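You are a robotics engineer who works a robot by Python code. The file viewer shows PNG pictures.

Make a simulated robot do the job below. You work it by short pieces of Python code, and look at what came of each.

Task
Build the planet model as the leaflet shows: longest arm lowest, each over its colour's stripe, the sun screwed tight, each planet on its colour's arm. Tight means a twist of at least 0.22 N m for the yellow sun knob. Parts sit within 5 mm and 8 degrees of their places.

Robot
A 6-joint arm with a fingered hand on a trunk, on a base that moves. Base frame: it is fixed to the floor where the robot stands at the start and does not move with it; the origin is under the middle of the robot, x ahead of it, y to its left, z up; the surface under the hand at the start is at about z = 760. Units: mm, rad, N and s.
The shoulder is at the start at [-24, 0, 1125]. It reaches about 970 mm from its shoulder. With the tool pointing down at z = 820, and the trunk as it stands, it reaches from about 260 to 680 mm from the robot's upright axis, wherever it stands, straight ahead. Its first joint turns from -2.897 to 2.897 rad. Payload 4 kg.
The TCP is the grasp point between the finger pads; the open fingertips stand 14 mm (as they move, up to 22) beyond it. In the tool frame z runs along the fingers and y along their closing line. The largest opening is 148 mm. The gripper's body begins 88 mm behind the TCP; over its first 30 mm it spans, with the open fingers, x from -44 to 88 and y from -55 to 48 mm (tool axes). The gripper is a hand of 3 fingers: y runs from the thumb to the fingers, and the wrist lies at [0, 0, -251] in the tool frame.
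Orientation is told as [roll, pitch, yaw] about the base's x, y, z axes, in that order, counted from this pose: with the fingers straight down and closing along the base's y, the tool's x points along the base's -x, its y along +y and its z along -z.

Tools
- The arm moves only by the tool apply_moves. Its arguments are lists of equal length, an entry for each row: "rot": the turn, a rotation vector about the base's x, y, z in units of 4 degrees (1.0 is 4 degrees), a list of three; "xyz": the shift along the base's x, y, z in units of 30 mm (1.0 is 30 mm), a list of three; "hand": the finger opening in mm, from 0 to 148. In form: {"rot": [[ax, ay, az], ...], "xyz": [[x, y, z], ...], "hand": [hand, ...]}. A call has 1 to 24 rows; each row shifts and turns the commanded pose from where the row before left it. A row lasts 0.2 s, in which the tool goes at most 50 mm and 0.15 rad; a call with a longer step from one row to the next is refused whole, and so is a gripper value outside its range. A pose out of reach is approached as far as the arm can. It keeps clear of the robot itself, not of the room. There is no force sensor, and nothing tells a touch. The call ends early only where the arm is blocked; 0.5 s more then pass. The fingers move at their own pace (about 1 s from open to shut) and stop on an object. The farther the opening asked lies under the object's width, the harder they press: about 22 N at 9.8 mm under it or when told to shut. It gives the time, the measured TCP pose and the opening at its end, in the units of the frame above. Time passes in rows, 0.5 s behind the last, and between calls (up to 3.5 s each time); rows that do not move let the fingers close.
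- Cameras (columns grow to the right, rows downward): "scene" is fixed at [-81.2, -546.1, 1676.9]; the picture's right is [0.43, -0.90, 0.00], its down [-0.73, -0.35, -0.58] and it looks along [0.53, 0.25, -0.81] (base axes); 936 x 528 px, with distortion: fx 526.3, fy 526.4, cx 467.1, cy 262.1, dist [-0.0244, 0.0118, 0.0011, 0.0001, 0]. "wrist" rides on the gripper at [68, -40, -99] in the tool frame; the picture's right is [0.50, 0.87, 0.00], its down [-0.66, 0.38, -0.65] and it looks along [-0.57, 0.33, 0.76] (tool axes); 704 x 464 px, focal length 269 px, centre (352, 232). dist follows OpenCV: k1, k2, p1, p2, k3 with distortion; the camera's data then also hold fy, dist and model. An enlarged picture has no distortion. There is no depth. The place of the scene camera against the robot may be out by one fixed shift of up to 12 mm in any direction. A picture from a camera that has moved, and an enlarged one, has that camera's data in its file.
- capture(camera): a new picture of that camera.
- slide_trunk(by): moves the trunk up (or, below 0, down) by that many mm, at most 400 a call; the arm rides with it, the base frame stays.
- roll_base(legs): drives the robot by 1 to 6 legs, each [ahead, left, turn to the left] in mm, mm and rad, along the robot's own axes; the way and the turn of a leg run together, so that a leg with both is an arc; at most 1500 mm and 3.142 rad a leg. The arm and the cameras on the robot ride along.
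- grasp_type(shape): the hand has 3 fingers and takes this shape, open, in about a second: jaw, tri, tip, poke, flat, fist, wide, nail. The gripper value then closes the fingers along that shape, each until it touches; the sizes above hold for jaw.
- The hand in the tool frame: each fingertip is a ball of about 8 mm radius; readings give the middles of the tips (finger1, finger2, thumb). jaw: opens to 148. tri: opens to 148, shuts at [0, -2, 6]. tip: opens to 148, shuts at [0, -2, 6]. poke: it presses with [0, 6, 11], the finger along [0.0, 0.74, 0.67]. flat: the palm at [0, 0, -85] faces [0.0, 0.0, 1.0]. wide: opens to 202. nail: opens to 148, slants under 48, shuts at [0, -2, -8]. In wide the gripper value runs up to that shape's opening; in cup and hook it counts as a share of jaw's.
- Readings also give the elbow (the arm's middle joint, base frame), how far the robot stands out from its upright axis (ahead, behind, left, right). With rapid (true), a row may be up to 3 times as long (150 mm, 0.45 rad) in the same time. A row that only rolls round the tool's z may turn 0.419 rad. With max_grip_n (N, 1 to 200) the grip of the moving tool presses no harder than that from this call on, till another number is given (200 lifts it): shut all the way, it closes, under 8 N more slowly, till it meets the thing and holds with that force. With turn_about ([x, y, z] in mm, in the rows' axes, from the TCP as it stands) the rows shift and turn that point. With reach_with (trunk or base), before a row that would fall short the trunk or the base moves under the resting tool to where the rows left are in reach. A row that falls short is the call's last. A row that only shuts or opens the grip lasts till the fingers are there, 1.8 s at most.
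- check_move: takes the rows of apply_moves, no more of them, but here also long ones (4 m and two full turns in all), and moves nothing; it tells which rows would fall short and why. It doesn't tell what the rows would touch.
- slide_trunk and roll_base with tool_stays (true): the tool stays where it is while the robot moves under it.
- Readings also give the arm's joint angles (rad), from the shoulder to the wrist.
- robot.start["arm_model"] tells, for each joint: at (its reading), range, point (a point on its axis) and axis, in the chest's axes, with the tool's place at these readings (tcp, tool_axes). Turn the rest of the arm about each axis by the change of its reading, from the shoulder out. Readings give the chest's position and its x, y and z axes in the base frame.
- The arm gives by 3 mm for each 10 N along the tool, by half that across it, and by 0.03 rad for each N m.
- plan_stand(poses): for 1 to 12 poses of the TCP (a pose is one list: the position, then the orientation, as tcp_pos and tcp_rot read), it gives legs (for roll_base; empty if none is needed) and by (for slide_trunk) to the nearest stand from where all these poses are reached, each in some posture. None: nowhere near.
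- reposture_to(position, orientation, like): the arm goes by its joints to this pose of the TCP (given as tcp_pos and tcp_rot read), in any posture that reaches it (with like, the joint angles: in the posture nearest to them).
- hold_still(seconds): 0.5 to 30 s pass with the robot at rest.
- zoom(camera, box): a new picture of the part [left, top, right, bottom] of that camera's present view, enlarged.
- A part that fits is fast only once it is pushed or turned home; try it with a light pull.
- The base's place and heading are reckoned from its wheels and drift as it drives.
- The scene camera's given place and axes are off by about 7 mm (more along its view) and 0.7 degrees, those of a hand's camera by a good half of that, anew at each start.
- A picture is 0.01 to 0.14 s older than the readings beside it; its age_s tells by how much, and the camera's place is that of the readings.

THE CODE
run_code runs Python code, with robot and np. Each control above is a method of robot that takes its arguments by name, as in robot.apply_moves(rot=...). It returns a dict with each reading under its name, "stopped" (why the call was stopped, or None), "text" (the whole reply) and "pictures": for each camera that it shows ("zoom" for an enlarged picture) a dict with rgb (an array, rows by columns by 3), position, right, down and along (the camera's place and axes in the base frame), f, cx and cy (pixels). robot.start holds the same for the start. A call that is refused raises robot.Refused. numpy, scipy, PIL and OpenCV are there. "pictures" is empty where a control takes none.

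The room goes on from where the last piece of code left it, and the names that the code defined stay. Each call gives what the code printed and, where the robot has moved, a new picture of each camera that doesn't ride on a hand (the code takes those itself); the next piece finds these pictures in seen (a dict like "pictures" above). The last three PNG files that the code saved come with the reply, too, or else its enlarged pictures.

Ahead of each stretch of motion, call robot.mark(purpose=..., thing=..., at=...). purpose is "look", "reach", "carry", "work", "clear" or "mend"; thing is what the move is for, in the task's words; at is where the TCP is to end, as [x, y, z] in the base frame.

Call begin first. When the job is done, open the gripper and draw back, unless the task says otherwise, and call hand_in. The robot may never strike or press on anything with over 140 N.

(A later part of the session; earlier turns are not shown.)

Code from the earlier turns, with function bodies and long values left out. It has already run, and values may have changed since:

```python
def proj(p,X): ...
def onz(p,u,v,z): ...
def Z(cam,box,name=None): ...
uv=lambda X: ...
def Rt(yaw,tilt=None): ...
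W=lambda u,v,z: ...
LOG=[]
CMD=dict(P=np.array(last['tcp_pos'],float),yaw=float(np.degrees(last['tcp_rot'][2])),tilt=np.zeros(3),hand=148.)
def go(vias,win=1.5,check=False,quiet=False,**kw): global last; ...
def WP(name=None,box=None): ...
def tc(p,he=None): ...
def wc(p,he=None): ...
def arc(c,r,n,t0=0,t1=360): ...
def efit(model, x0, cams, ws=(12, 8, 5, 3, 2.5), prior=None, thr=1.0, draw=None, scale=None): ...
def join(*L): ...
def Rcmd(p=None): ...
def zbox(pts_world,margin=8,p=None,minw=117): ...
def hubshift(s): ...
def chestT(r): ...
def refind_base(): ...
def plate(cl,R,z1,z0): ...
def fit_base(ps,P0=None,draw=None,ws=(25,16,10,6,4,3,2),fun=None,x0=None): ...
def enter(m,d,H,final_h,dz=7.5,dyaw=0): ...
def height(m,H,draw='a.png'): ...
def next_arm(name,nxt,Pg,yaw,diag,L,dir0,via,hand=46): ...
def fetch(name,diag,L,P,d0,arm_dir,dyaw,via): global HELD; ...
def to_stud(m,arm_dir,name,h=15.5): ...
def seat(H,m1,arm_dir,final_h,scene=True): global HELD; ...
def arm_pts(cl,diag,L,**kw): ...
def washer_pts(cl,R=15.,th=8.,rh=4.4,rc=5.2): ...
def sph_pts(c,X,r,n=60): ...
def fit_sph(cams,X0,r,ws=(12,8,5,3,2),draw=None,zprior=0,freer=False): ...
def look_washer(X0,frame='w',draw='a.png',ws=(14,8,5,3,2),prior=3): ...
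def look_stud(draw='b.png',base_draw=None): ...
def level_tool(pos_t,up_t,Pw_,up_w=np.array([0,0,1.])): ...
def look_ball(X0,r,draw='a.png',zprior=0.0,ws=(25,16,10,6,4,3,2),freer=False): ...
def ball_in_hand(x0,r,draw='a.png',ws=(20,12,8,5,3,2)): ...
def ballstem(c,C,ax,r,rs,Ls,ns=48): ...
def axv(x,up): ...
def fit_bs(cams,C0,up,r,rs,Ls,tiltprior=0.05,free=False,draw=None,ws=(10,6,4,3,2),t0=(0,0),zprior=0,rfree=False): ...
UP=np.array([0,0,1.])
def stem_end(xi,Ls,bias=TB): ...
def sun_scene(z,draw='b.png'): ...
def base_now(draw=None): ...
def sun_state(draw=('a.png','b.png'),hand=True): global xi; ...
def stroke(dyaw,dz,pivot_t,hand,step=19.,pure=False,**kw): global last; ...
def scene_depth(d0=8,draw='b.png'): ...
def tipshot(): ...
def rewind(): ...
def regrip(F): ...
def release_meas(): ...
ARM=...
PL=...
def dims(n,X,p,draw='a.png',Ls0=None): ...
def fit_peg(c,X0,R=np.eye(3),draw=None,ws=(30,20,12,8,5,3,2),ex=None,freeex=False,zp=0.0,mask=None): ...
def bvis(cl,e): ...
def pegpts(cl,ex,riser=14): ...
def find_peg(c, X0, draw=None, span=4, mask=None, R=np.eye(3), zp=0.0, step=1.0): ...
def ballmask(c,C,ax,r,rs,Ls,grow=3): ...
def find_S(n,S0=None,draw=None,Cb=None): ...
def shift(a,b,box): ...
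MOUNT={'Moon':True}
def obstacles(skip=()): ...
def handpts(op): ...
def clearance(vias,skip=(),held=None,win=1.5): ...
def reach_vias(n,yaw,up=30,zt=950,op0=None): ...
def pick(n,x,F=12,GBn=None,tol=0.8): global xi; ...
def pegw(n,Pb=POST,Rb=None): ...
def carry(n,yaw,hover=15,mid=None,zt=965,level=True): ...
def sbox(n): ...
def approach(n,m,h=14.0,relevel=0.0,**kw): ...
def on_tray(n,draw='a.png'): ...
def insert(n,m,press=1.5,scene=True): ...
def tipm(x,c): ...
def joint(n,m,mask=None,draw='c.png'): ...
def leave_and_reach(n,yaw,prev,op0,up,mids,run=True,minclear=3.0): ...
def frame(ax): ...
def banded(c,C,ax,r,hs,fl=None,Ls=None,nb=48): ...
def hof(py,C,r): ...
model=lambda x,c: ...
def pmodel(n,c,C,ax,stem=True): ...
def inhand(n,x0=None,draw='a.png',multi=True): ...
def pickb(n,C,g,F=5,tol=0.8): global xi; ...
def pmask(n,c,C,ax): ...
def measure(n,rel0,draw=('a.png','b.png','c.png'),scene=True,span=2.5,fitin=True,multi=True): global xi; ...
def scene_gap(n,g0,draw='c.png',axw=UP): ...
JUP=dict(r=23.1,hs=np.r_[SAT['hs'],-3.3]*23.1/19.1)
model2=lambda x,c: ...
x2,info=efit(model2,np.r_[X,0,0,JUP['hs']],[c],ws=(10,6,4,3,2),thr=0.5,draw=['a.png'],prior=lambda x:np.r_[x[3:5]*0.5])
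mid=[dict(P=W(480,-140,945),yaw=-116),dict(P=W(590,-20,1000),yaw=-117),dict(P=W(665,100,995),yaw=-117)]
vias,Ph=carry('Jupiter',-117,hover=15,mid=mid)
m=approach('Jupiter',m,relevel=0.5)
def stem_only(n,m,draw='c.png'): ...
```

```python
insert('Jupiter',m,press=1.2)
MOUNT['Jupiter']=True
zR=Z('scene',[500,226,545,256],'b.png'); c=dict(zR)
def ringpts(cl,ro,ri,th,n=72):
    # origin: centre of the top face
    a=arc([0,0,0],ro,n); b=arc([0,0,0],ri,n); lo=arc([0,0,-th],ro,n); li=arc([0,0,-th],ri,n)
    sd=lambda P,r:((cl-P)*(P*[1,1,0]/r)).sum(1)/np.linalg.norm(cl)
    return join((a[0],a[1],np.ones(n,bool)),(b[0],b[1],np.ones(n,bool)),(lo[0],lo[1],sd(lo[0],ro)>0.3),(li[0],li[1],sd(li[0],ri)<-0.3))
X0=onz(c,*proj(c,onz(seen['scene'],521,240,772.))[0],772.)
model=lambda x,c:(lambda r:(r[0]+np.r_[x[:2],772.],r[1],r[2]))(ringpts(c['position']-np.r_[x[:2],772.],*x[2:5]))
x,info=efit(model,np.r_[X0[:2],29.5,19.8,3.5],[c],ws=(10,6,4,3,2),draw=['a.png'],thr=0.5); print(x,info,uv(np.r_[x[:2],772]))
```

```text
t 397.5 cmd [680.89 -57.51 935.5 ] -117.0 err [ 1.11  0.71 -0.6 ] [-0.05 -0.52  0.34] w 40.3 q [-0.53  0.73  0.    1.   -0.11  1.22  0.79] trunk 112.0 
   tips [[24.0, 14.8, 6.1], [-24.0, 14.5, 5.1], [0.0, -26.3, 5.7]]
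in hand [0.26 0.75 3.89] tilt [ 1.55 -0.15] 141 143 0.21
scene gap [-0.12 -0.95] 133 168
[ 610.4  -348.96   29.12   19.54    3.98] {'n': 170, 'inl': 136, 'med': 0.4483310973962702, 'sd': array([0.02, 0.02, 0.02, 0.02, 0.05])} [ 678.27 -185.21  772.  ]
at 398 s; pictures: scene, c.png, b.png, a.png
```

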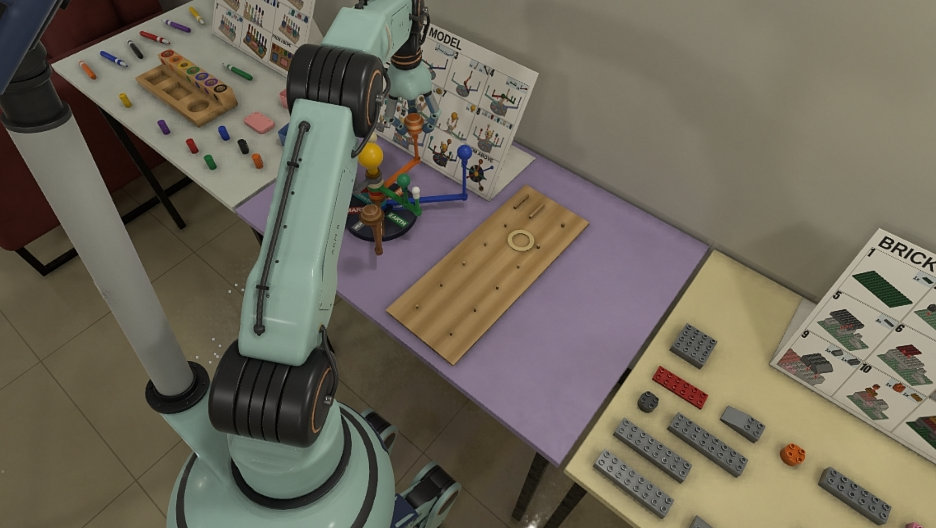

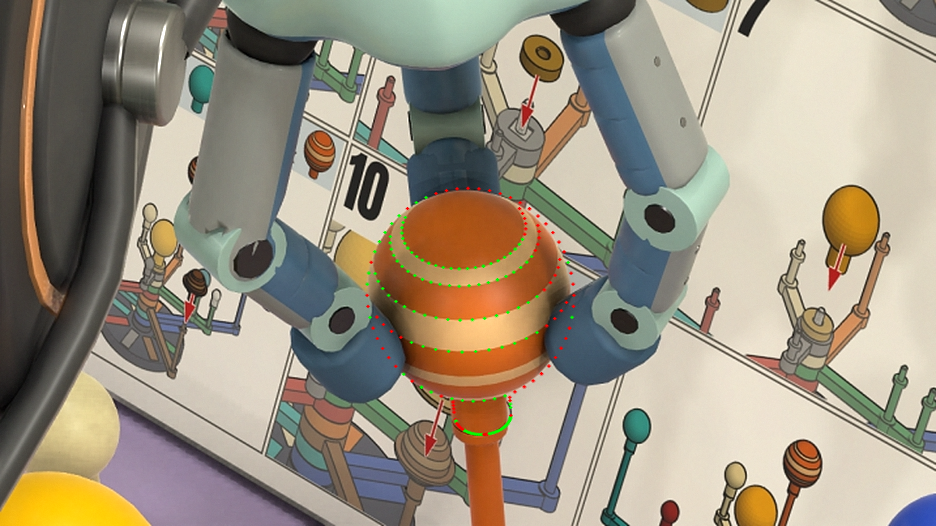

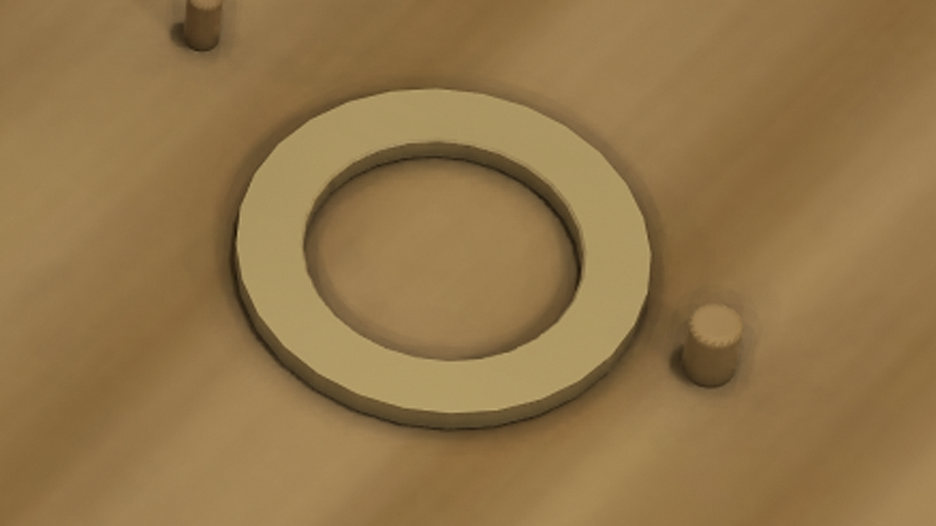

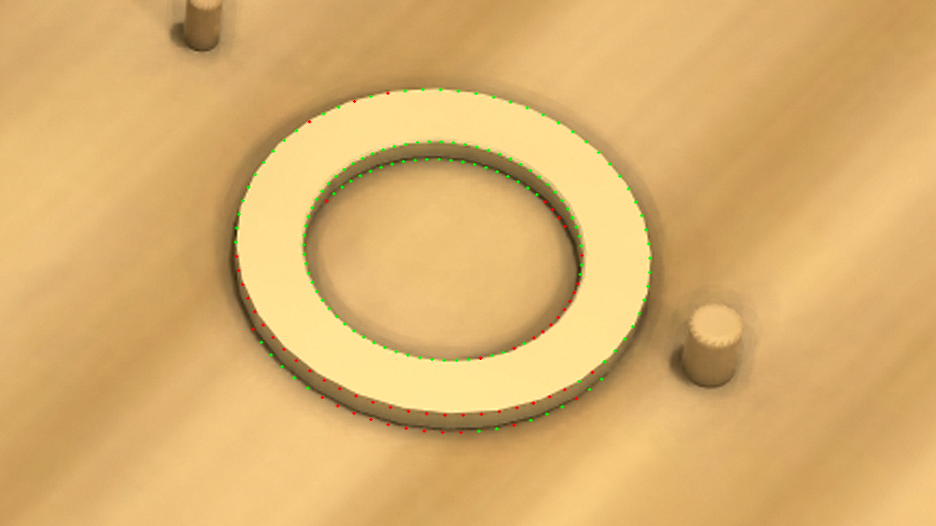

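```python
PL['ring']=dict(r=27,C=W(680,-184,776)); ARM['ring']=ARM['Saturn']; 
mids=[W(668,0,992),W(675,-120,955)]
leave_and_reach('ring',-62,'Jupiter',62,54,mids)
def ringmodel(x,c,RG,up=UP):
    R=frame(axv(x[3:5],up)); P,T,v=ringpts(R.T@(c['position']-x[:3]),*RG); return P@R.T+x[:3],T@R.T,v
X0=W(680,-184,775); p=WP(None,zbox(arc(X0,30,24)[0],margin=16)); c=wc(p); pR1=p
RG=np.array([29.3,19.65,4.0])
res=[efit(lambda x,c:ringmodel(np.r_[x,0,0],c,RG),X0+o,[c],ws=(25,16,10,6,4,3,2),thr=0.5) for o in ([0,0,0],[0,3,0],[0,-3,0],[3,0,0],[-3,0,0])]
print([(r_[0].round(1),r_[1]['inl']) for r_ in res]); x=max(res,key=lambda q:q[1]['inl'])[0]
xr,info=efit(lambda x,c:ringmodel(x,c,[29.3,x[5],x[6]]),np.r_[x,0,0,19.65,4],[c],ws=(4,3,2),thr=0.5,draw=['a.png']); print(xr,info,uv(xr[:3]))
WP('b.png');
```

```text
14 rows; nearest [((np.float64(4.5), 0), 'Jupiter'), ((np.float64(14.8), 7), 'Neptune'), ((np.float64(32.4), 0), 'Venus'), ((np.float64(32.7), 0), 'Jupiter riser'), ((np.float64(44.2), 0), 'sun')]
t 401.7 cmd [ 612.37 -348.22  799.5 ] -62.0 err [ 0.93  0.52 -1.8 ] [ 0.29 -0.17  0.41] w 71.1 q [-0.02  0.69  0.    1.5   0.    0.78 -0.7 ] trunk 112.0 
   tips [[36.8, 21.8, 6.1], [-37.2, 22.5, 5.9], [0.0, -42.8, 5.8]]
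[(array([ 612.6, -349.1,  773.2]), 117), (array([ 612.6, -349.1,  773.2]), 117), (array([ 612.6, -349.1,  773.2]), 117), (array([ 612.6, -349.1,  773.2]), 117), (array([ 612.6, -349.1,  773.2]), 117)]
[ 612.58 -349.07  773.07   -0.59   -0.57   19.68    3.21] {'n': 173, 'inl': 149, 'med': 0.36359859187255567, 'sd': array([0.06, 0.04, 0.11, 0.12, 0.12, 0.02, 0.06])} [ 680.41 -184.77  773.07]
at 402 s; pictures: scene, a.png, b.png
```

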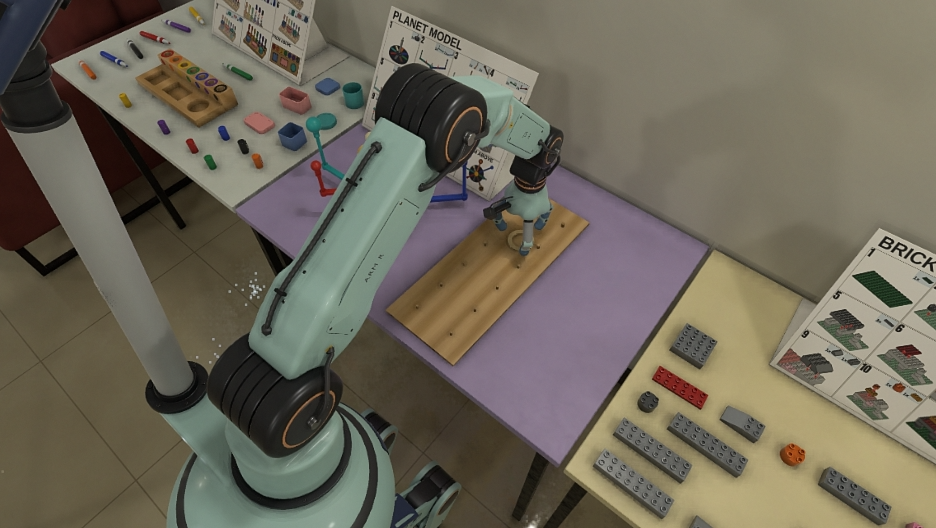

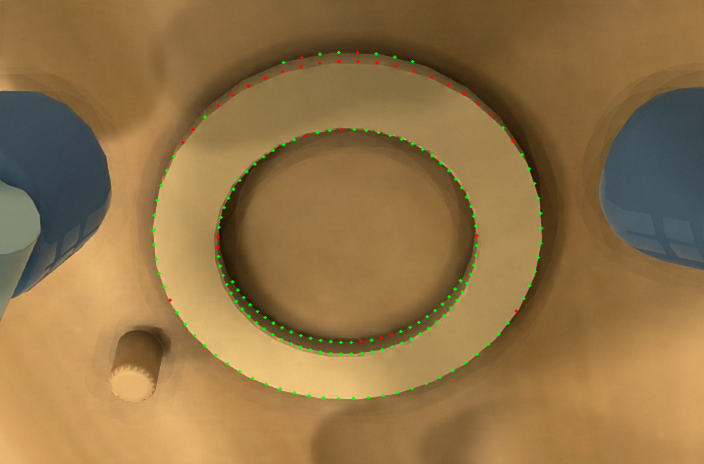

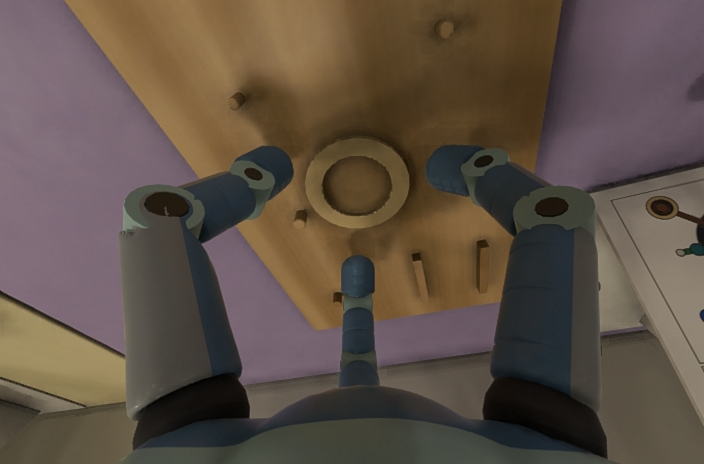

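```python
for s,r in LOG:
    if r.get('shape')=='nail': print(r['time'],round(s[7],1),r['grip_width'],r['fingertips'],s[:3].round(1))
print([k for k in robot.start.keys()])
print(robot.start.get('text','')[:1500])
```

```text
193.6 42.0 44.2 [[22.9, 13.1, -9.8], [-23.1, 12.8, -9.3], [0.3, -31.0, -6.9]] [ 412.8 -285.3  842. ]
195.4 42.0 40.6 [[25.7, 14.1, -7.9], [-25.1, 14.5, -8.3], [-0.3, -28.7, -8.7]] [ 409.9 -287.7  775. ]
196.2 42.0 40.6 [[25.7, 14.1, -7.9], [-25.1, 14.5, -8.3], [-0.3, -28.7, -8.7]] [ 409.6 -287.6  766.6]
197.7 0.0 27.2 [[17.0, 10.7, -9.5], [-16.8, 9.6, -8.9], [-0.2, -21.6, -8.2]] [ 409.6 -287.6  766.6]
198.9 0.0 27.1 [[17.0, 10.7, -9.5], [-16.8, 9.6, -8.9], [-0.2, -20.4, -9.0]] [ 409.6 -287.6  790.6]
203.2 0.0 27.0 [[17.9, 8.3, -9.8], [-18.2, 9.4, -9.4], [0.7, -22.2, -9.0]] [554.1 -26.6 927.3]
205.1 0.0 26.5 [[17.0, 8.1, -8.8], [-18.4, 8.7, -8.8], [0.7, -22.2, -9.0]] [554.3 -26.8 891.7]
206.1 0.0 26.5 [[17.0, 8.1, -8.8], [-18.5, 9.4, -8.7], [0.7, -22.2, -9.0]] [554.3 -26.8 881.9]
208.5 42.0 41.2 [[24.3, 14.1, -8.5], [-25.3, 15.0, -8.3], [0.1, -29.6, -7.8]] [553.5 -27.2 948. ]
['stopped', 'text', 'time', 'tcp_pos', 'tcp_rot', 'grip_width', 'shape', 'fingertips', 'joint angles', 'elbow', 'trunk travel left (down, up)', 'robot x, y, heading', 'stands out', 'chest position', 'chest axes', 'pictures', 'arm_model']
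time: 0.0
tcp_pos: [445.4, -86.7, 1146.9]
tcp_rot: [0.0, -0.001, -0.001]
grip_width: 148.1
shape: jaw
fingertips: [[71.0, 40.1, 6.2], [-70.6, 40.8, 5.9], [0.5, -82.2, 6.0]]
joint angles: [0.197, 0.147, 0.0, 1.632, 0.028, 1.234, -1.775]
elbow: [114.1, -18.3, 1478.8]
trunk travel left (down, up): [-275.0, 42.0]
robot x, y, heading: [-4.7, -2.9, -0.002]
stands out: [528.0, 278.0, 357.0, 260.0]
chest position: [-54.0, 0.5, 1129.9]
chest axes: [[0.9912, 0.0, -0.1322], [0.0, 1.0, 0.0], [0.1322, 0.0, 0.9912]]
at 402 s; pictures: none, as the robot has not moved
```

```python
robot.mark(purpose="reach",thing="ring",at=[612.6,-349.1,775])
last=robot.grasp_type(shape='nail'); CMD['hand']=148.
print(last['grip_width'],last['fingertips'])
CMD['hand']=63.
go([dict(n=2.5)],win=0.5,max_grip_n=200)
WP('a.png')
Z('scene',[490,205,560,265],'b.png');
```

```text
142.4 [[69.9, 40.9, 6.6], [-70.4, 40.4, 6.5], [-0.5, -80.9, 5.7]]
t 405.0 cmd [ 612.37 -348.22  799.5 ] -62.0 err [ 1.13  0.32 -0.8 ] [ 0.36 -0.2   0.29] w 62.5 q [-0.02  0.68  0.    1.5   0.    0.78 -0.7 ] trunk 112.0 
   tips [[31.3, 18.2, 0.8], [-30.7, 18.1, -0.4], [0.3, -38.4, 1.2]]
at 405 s; pictures: scene, a.png, b.png
```

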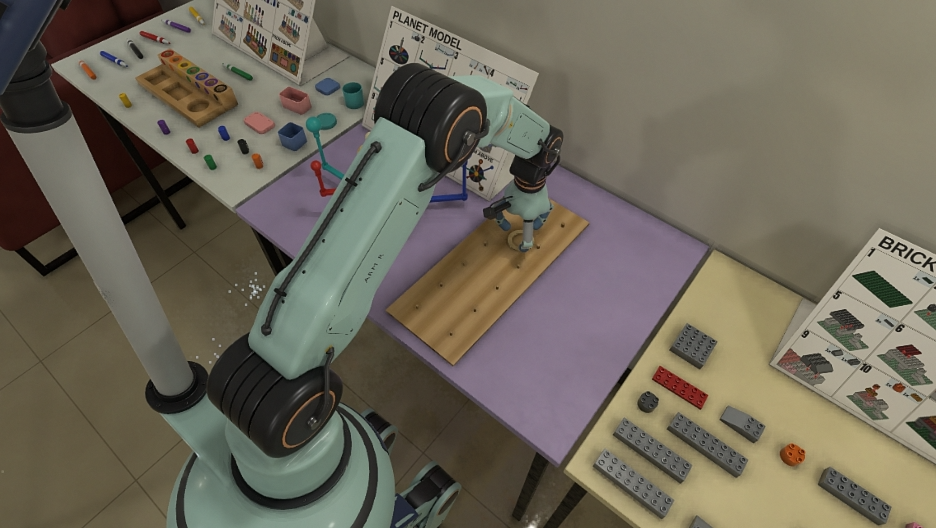

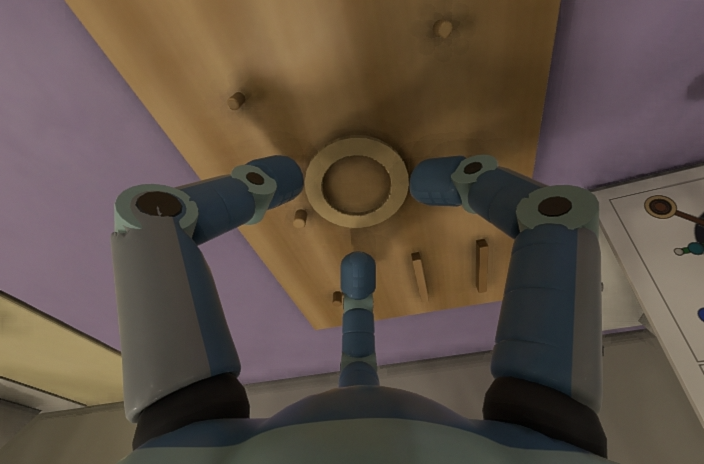

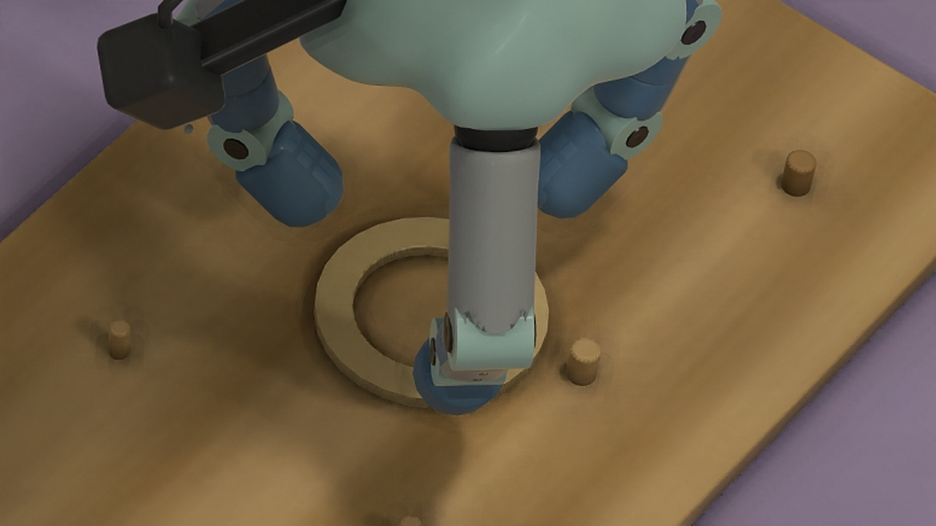

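```python
RG=np.array([29.2,19.6,3.2])
def ring_in_hand(x0,draw='a.png',ws=(16,10,6,4,3,2),starts=([0,0,0],[1.5,0,0],[-1.5,0,0],[0,1.5,0],[0,-1.5,0])):
    c=tc(dict(f=269.3,cx=352.,cy=232.,rgb=None)); a=proj(c,arc(x0[:3],31,24)[0]); ce=(a.max(0)+a.min(0))/2; w=(a[:,1].max()-a[:,1].min()+16)*704/464; h=w*464/704
    p=WP(None,[ce[0]-w/2,ce[1]-h/2,ce[0]+w/2,ce[1]+h/2]); c=tc(p); model=lambda x,c: ringmodel(x,c,RG,-UP)
    res=[efit(model,np.array(x0[:5])+np.r_[o,0,0],[c],ws=ws,thr=0.5) for o in starts]; x=max(res,key=lambda q:q[1]['inl'])[0]
    x,info=efit(model,x,[c],ws=(2,),thr=0.5,draw=[draw]); print('ring in tool frame',x,info['inl'],info['n'],round(info['med'],2)); return x,p
xt,p=ring_in_hand(np.r_[Rcmd().T@(xr[:3]-CMD['P']),0,0])
Cr=CMD['P']+Rcmd()@xt[:3]; print(Cr)
g=np.array([0.1,-0.9,7.3])
go([dict(P=Cr-Rcmd()@g,n=2.5)],win=0.8)
xt,p=ring_in_hand(np.r_[g,0,0])
Z('scene',[495,218,550,262],'b.png');
```

```text
ring in tool frame [-0.78 -0.58 26.58 -0.12 -0.76] 150 166 0.32
[ 612.22 -349.18  772.92]
t 406.3 cmd [ 613.07 -348.84  780.22] -62.0 err [ 0.73  0.14 -1.32] [ 0.36 -0.2   0.29] w 62.7 q [-0.02  0.72  0.    1.5   0.    0.75 -0.7 ] trunk 112.0 
   tips [[34.1, 19.7, 0.8], [-34.6, 19.9, 1.2], [-0.7, -39.0, 1.1]]
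ring in tool frame [ 0.42 -0.45  6.78 -0.17 -0.69] 146 168 0.39
at 406 s; pictures: scene, a.png, b.png
```

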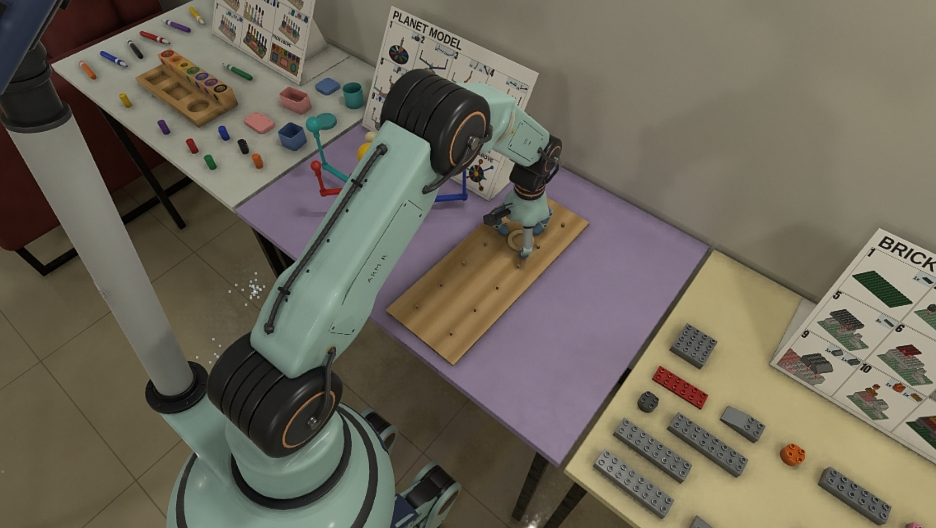

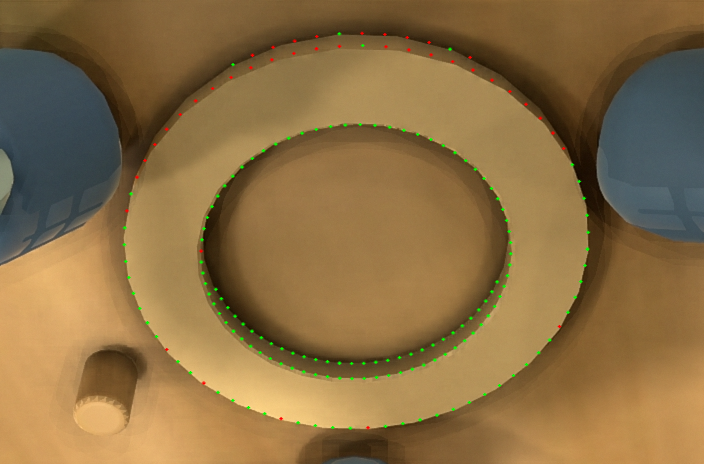

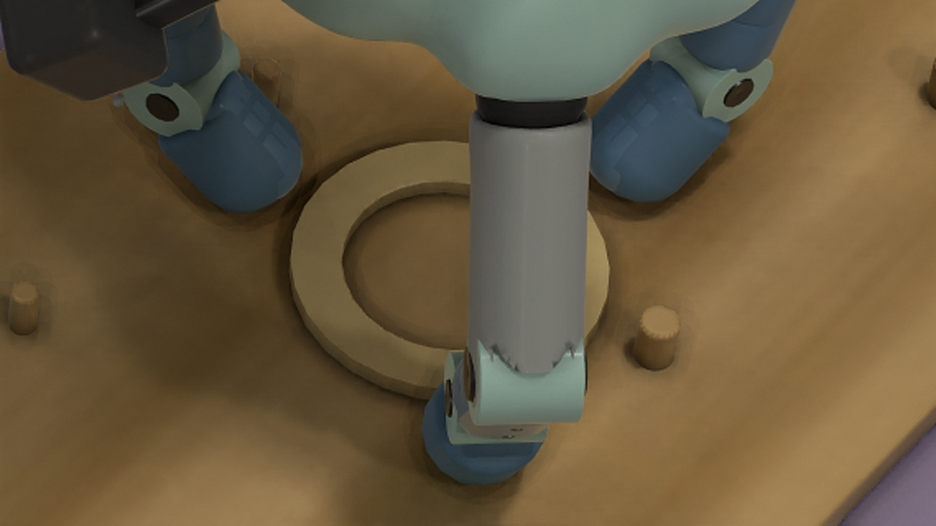

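```python
e=Rcmd()@np.array([0.25,0.2,0])
go([dict(d=e+[0,0,-6.9],hand=53.7,n=2.99)],win=0.01,max_grip_n=200)
xt,p=ring_in_hand(np.r_[0.2,-0.7,0.5,0,0])
Z('scene',[495,218,550,262],'b.png');
```

```text
t 407.4 cmd [ 613.12 -348.53  773.32] -62.0 err [1.38 0.73 1.58] [ 0.11 -0.2   0.24] w 55.4 q [-0.02  0.73  0.    1.49 -0.    0.74 -0.7 ] trunk 112.0 
   tips [[27.2, 15.2, -3.5], [-26.2, 14.6, -3.9], [1.0, -33.1, -3.3]]
ring in tool frame [-0.11 -1.74  2.96 -0.03 -0.4 ] 129 152 0.31
at 407 s; pictures: scene, a.png, b.png
```

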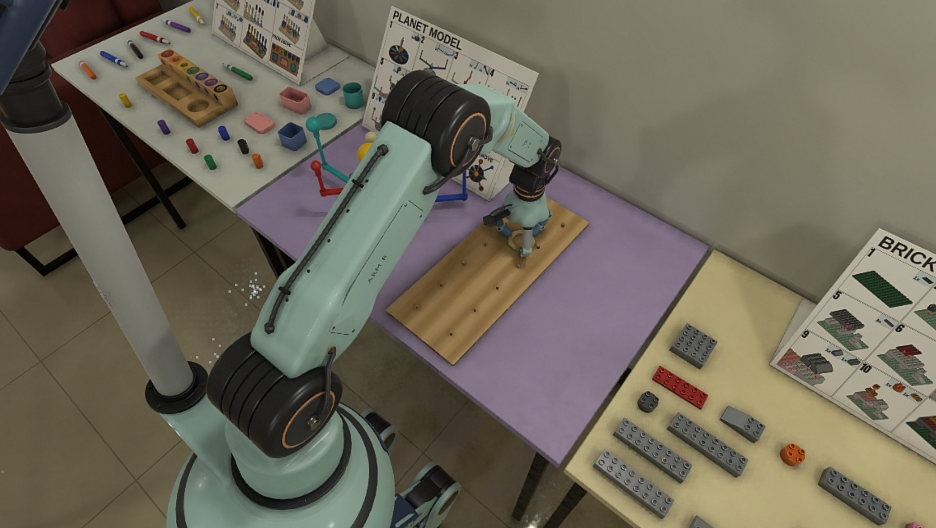

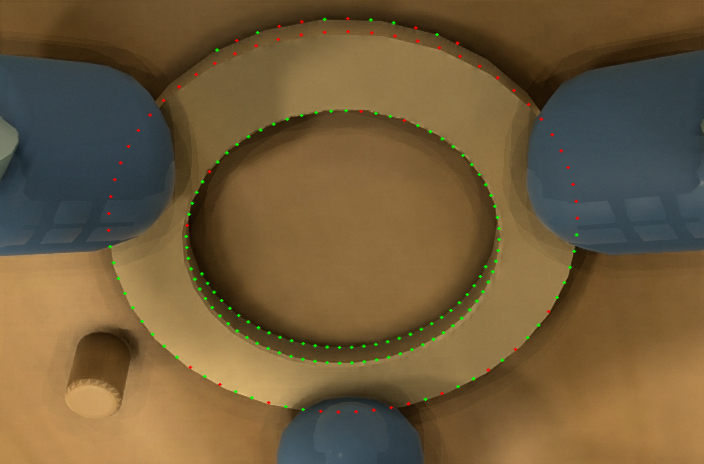

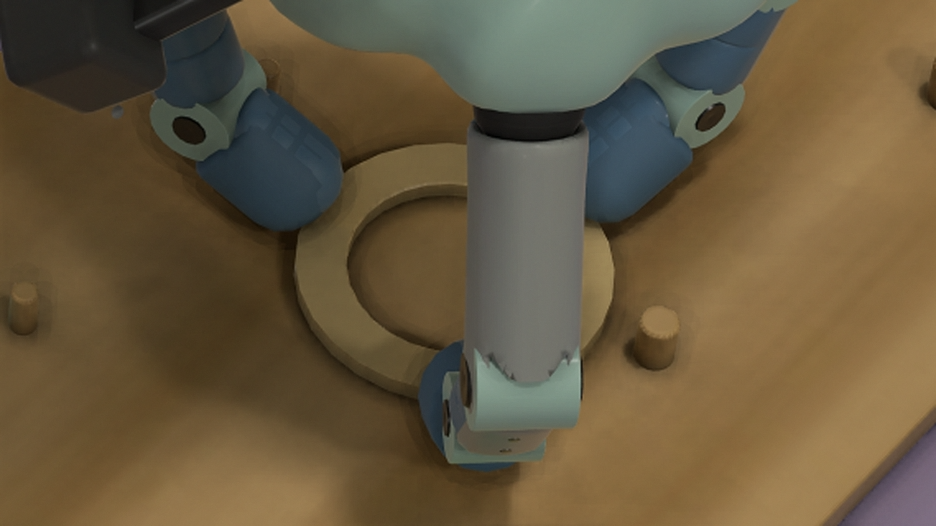

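```python
robot.mark(purpose="mend",thing="ring",at=(CMD['P']+[0,0,5.5]).round(1).tolist())
go([dict(d=[0,0,5.5],n=1.99)],win=0.01,quiet=True)
CMD['hand']=57.
go([dict(n=3.99)],win=0.01)
xt,p=ring_in_hand(np.r_[0,-1.5,5.5,0,0])
Z('scene',[495,218,550,262],'b.png');
```

```text
t 409.4 cmd [ 613.12 -348.53  778.82] -62.0 err [ 2.38  1.13 -1.32] [ 0.36 -0.19  0.35] w 55.6 q [-0.02  0.72  0.    1.49  0.    0.74 -0.7 ] trunk 112.0 
   tips [[32.4, 18.0, -2.4], [-31.7, 17.5, -3.1], [0.0, -35.9, -3.3]]
ring in tool frame [-0.68 -1.16  5.19 -0.06 -0.61] 146 167 0.42
at 409 s; pictures: scene, a.png, b.png
```

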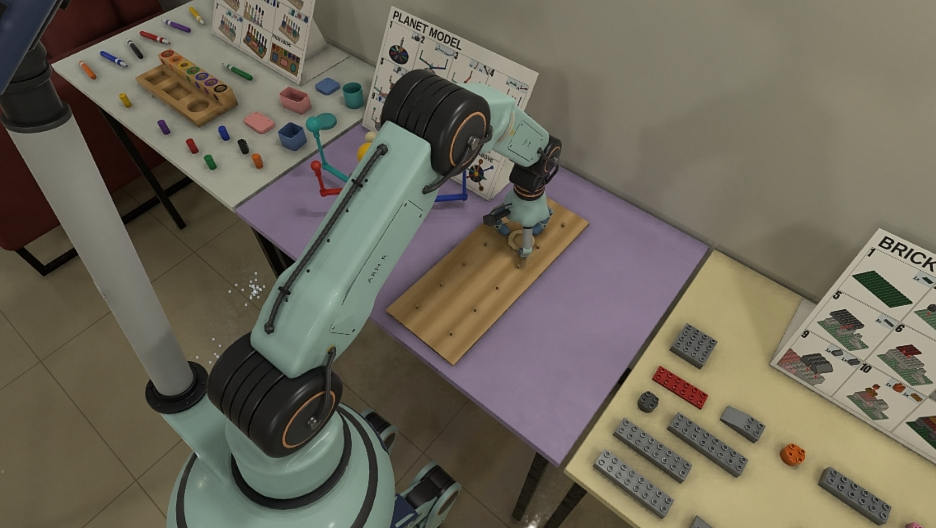

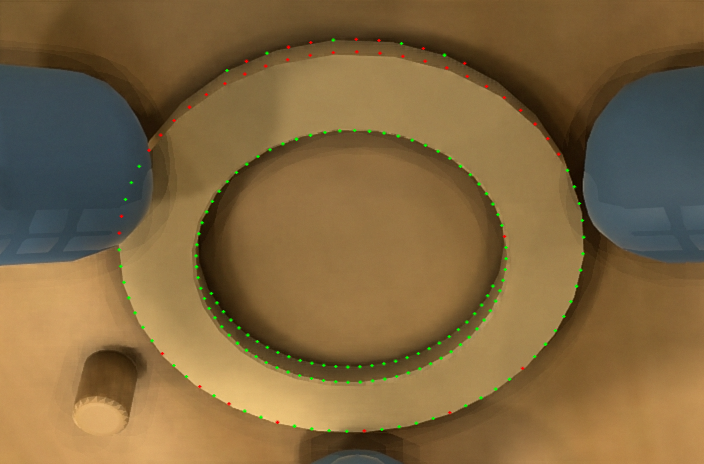

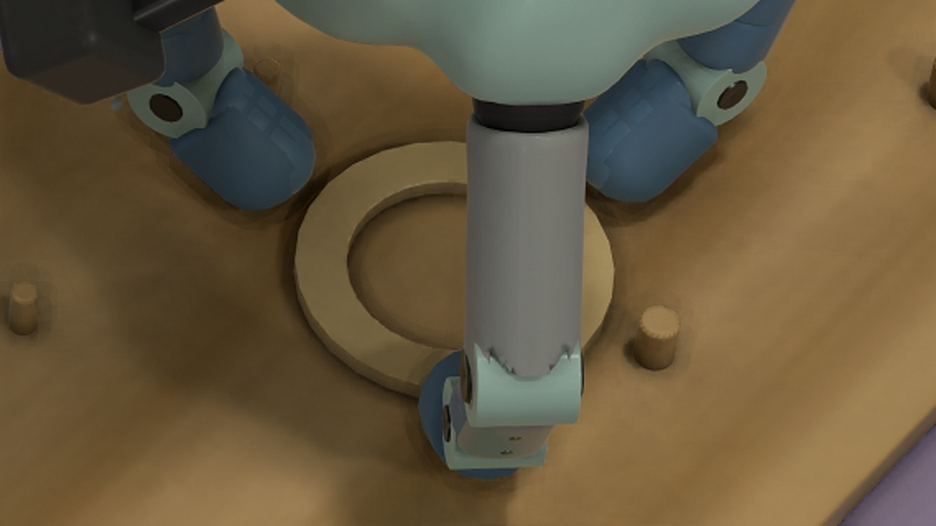

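```python
robot.mark(purpose="reach",thing="ring",at=(CMD['P']-[0,0,5]).round(1).tolist())
e=Rcmd()@np.array([-0.95,-1.6,0])
go([dict(d=e+[0,0,-1.0],n=1),dict(d=[0,0,-4.0],n=1.99)],win=0.01)
xt,p=ring_in_hand(np.r_[0.2,0.3,2,0,0])
Z('scene',[495,218,550,262],'b.png');
```

```text
t 410.5 cmd [ 612.16 -350.12  773.82] -62.0 err [ 1.34  0.92 -0.32] [ 0.26 -0.25  0.35] w 56.6 q [-0.02  0.73  0.    1.5   0.    0.73 -0.7 ] trunk 112.0 
   tips [[32.4, 18.0, -2.4], [-30.6, 17.6, -3.5], [-0.4, -36.1, -3.6]]
ring in tool frame [ 0.03  0.58  1.59 -0.06 -0.5 ] 137 163 0.41
at 410 s; pictures: scene, a.png, b.png
```

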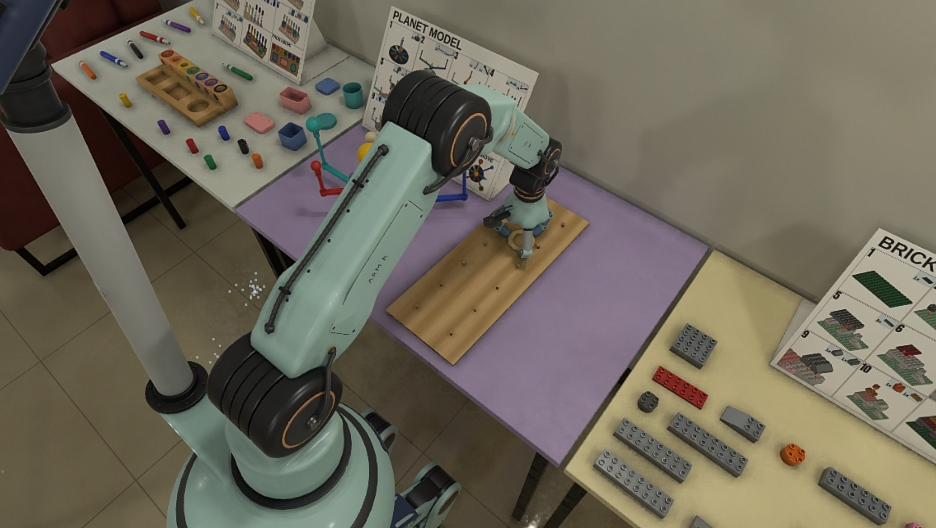

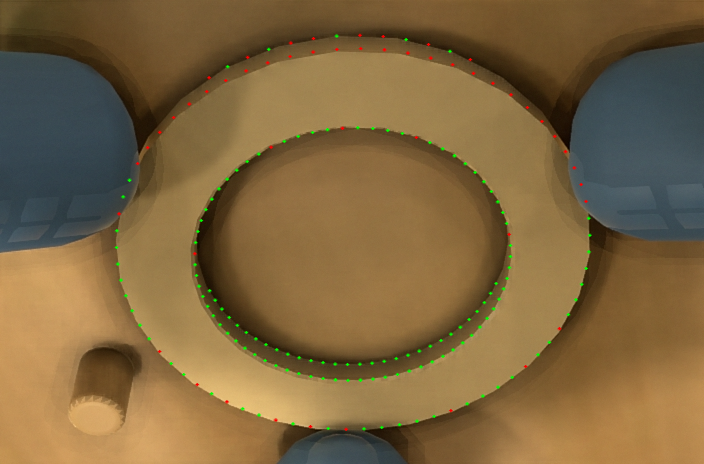

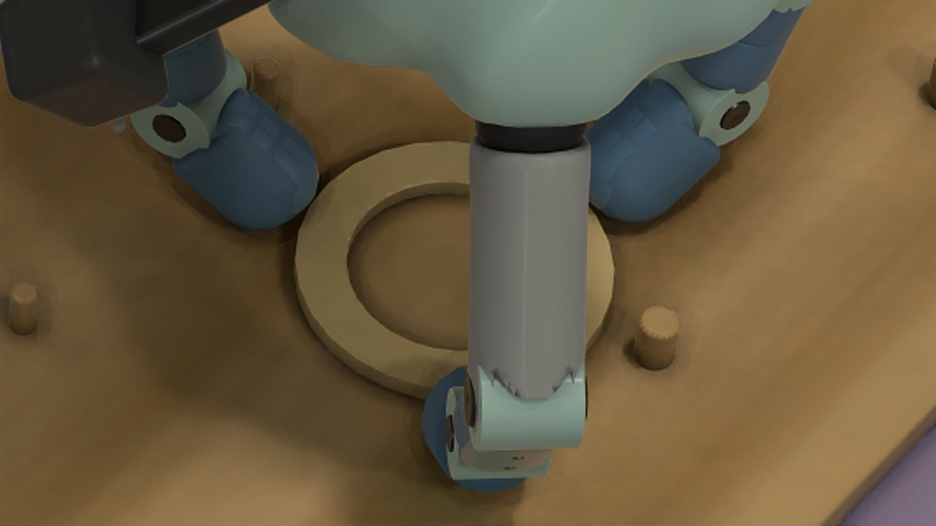

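```python
CMD['hand']=0.
go([dict(d=[0,0,-2.2],n=1.99),dict(n=3)],win=0.01,max_grip_n=7)
xt,p=ring_in_hand(np.r_[0.1,0.3,0,0,0])
Z('scene',[495,218,550,262],'b.png');
```

```text
t 411.6 cmd [ 612.16 -350.12  771.62] -62.0 err [-0.26  1.32  0.08] [ 0.08 -0.02  0.29] w 49.8 q [-0.02  0.73  0.    1.49 -0.    0.74 -0.7 ] trunk 112.0 
   tips [[28.4, 16.5, -6.3], [-27.5, 15.8, -6.4], [-0.5, -33.1, -4.7]]
ring in tool frame [-0.5  -0.23 -0.42 -1.34 -0.37] 132 154 0.34
at 412 s; pictures: scene, a.png, b.png
```

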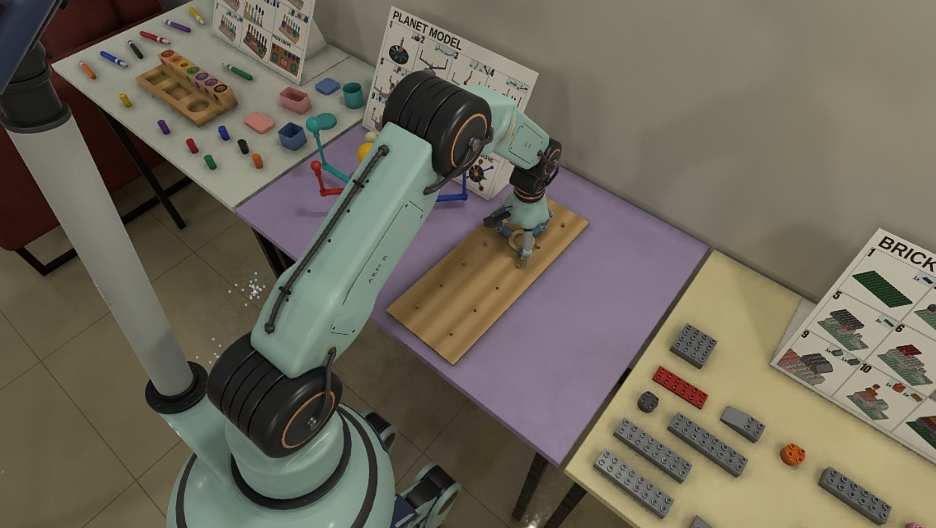

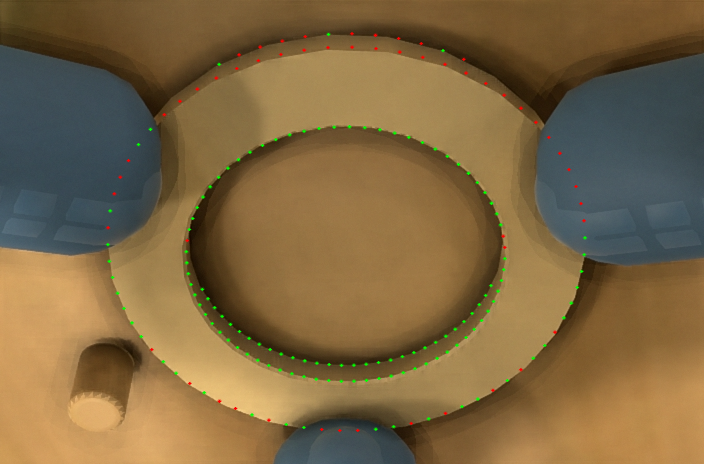

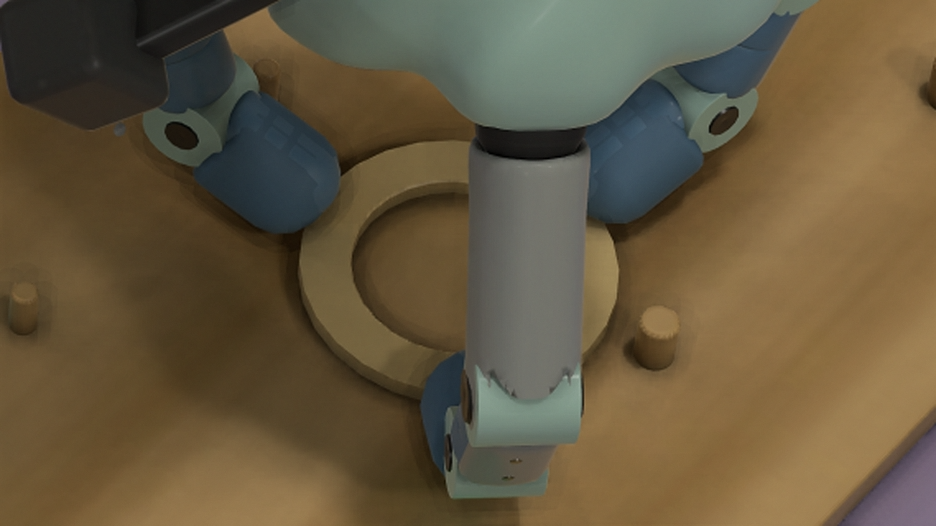

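```python
robot.mark(purpose="carry",thing="ring",at=[425,-110,925])
go([dict(d=[0,0,3],n=1),dict(d=[0,0,6],n=0.99)],win=0.01)
xt2,p=ring_in_hand(xt,starts=([0,0,0],[0,0,4],[0,0,8]))
Z('scene',[495,218,550,262],'b.png');
```

```text
t 412.5 cmd [ 612.16 -350.12  780.62] -62.0 err [ 1.14  1.62 -2.42] [ 0.24 -0.2   0.35] w 50.0 q [-0.02  0.72  0.    1.5   0.    0.74 -0.7 ] trunk 112.0 
   tips [[27.8, 14.5, -6.4], [-28.4, 15.3, -8.3], [-0.7, -33.3, -4.0]]
ring in tool frame [-0.68 -0.99  0.19 -4.04 -0.27] 131 154 0.33
at 412 s; pictures: scene, a.png, b.png
```

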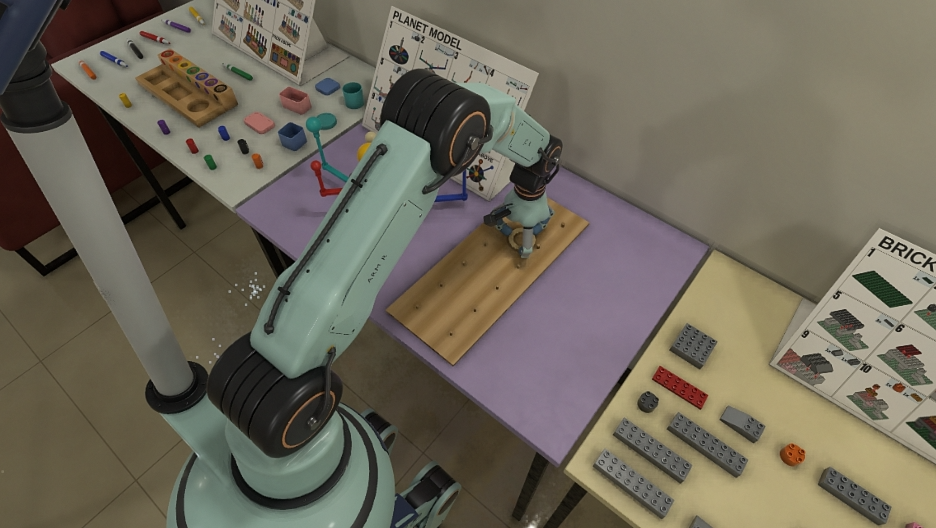

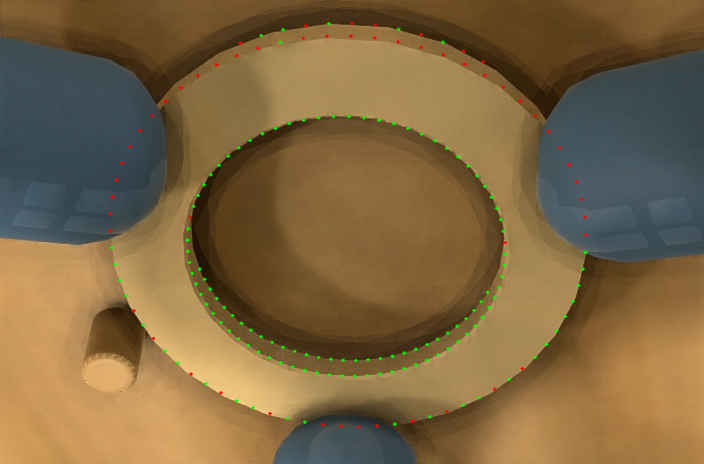

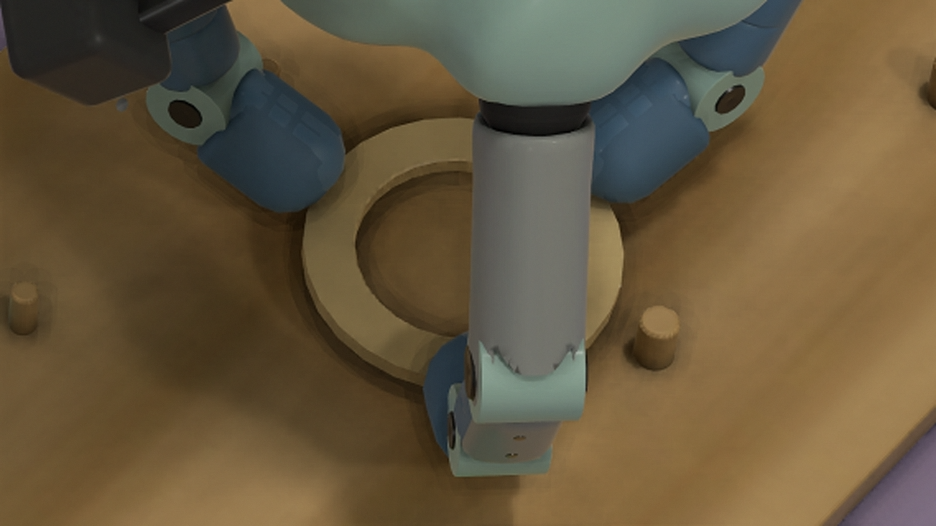

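```python
pA=p
last=robot.hold_still(seconds=2.0); print(last['grip_width'],last['fingertips'])
xt3,p=ring_in_hand(xt2,starts=([0,0,0],[0,0,4]))
```

```text
50.3 [[27.8, 14.5, -6.4], [-28.4, 14.8, -6.5], [-0.7, -33.3, -4.0]]
ring in tool frame [-0.52 -0.89  0.27 -3.56 -0.29] 129 156 0.33
at 414 s; pictures: scene, a.png
```

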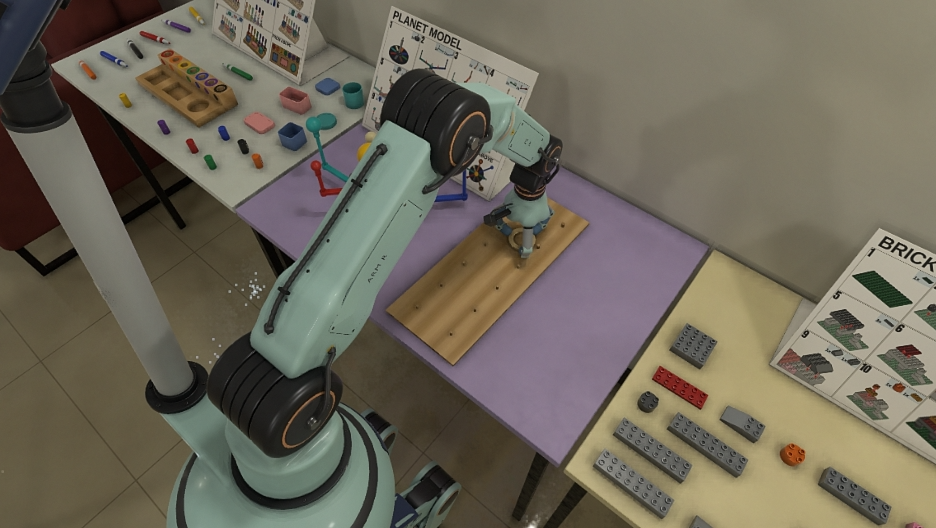

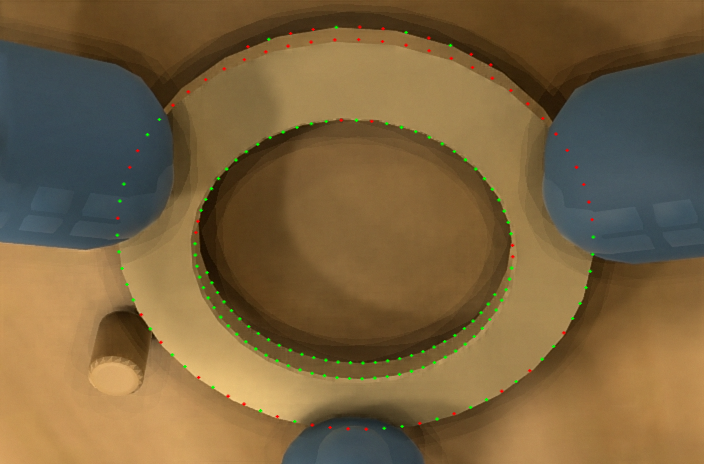

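```python
xt=xt3; PL['ring']['Ls']=1.; MOUNT['ring']=False
SATC=np.array([424.9,-110.6,929.0]); yaw=-105
a_t=axv(xt[3:5],-UP); u=Rt(yaw)@a_t; ax=np.cross(u,UP); tilt=ax/np.linalg.norm(ax)*np.degrees(np.arcsin(np.linalg.norm(ax)))
Ph=SATC+[0,0,32]-Rt(yaw,tilt)@xt[:3]
vias=[dict(d=[0,0,16],v=10),dict(d=[0,0,30],v=24),dict(P=W(585,-135,925),yaw=-78,tilt=tilt*0.4,v=36),dict(P=W(470,-35,982),yaw=-100,tilt=tilt*0.9,v=36),dict(P=Ph+[0,0,10],yaw=yaw,tilt=tilt,v=28),dict(P=Ph,n=1)]
PL['ring']['r']=20; clearance(vias,skip=('ring',),held='ring',win=2.0); go(vias,win=2.0,check=True); print(Ph,tilt)
robot.mark(purpose="carry",thing="ring",at=(Ph-[0,0,30]).round(1).tolist())
go(vias,win=2.0)
xt,p=ring_in_hand(xt,starts=([0,0,0],[0,0,2]))
p=WP('b.png',[250,90,460,260])
Z('scene',[340,175,410,245],'c.png');
```

```text
17 rows; nearest [((np.float64(-15.0), 16), 'Saturn'), ((np.float64(25.8), 16), 'Saturn riser'), ((np.float64(40.7), 10), 'Moon'), ((np.float64(50.6), 10), 'Moon riser'), ((np.float64(53.3), 11), 'Earth')]
17 rows: every row is in reach
fingertips at the last pose, as now bent (base frame): [[448.0, -87.0, 966.0], [434.0, -141.0, 966.0], [395.0, -102.0, 966.0]]
[ 425.9  -110.34  961.22] [ 1.2   3.37 -0.  ]
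t 418.2 cmd [ 425.9  -110.34  961.22] -105.0 err [-0.7   0.44 -1.02] [ 0.37 -0.17  0.84] w 50.3 q [-0.56  0.09  0.    2.05 -0.07  0.9   0.61] trunk 112.0 
   tips [[27.8, 14.5, -6.4], [-28.4, 14.8, -6.5], [-0.7, -33.3, -4.0]]
ring in tool frame [-0.48 -0.8   0.28 -3.73 -0.28] 135 153 0.31
at 418 s; pictures: scene, a.png, b.png, c.png
```

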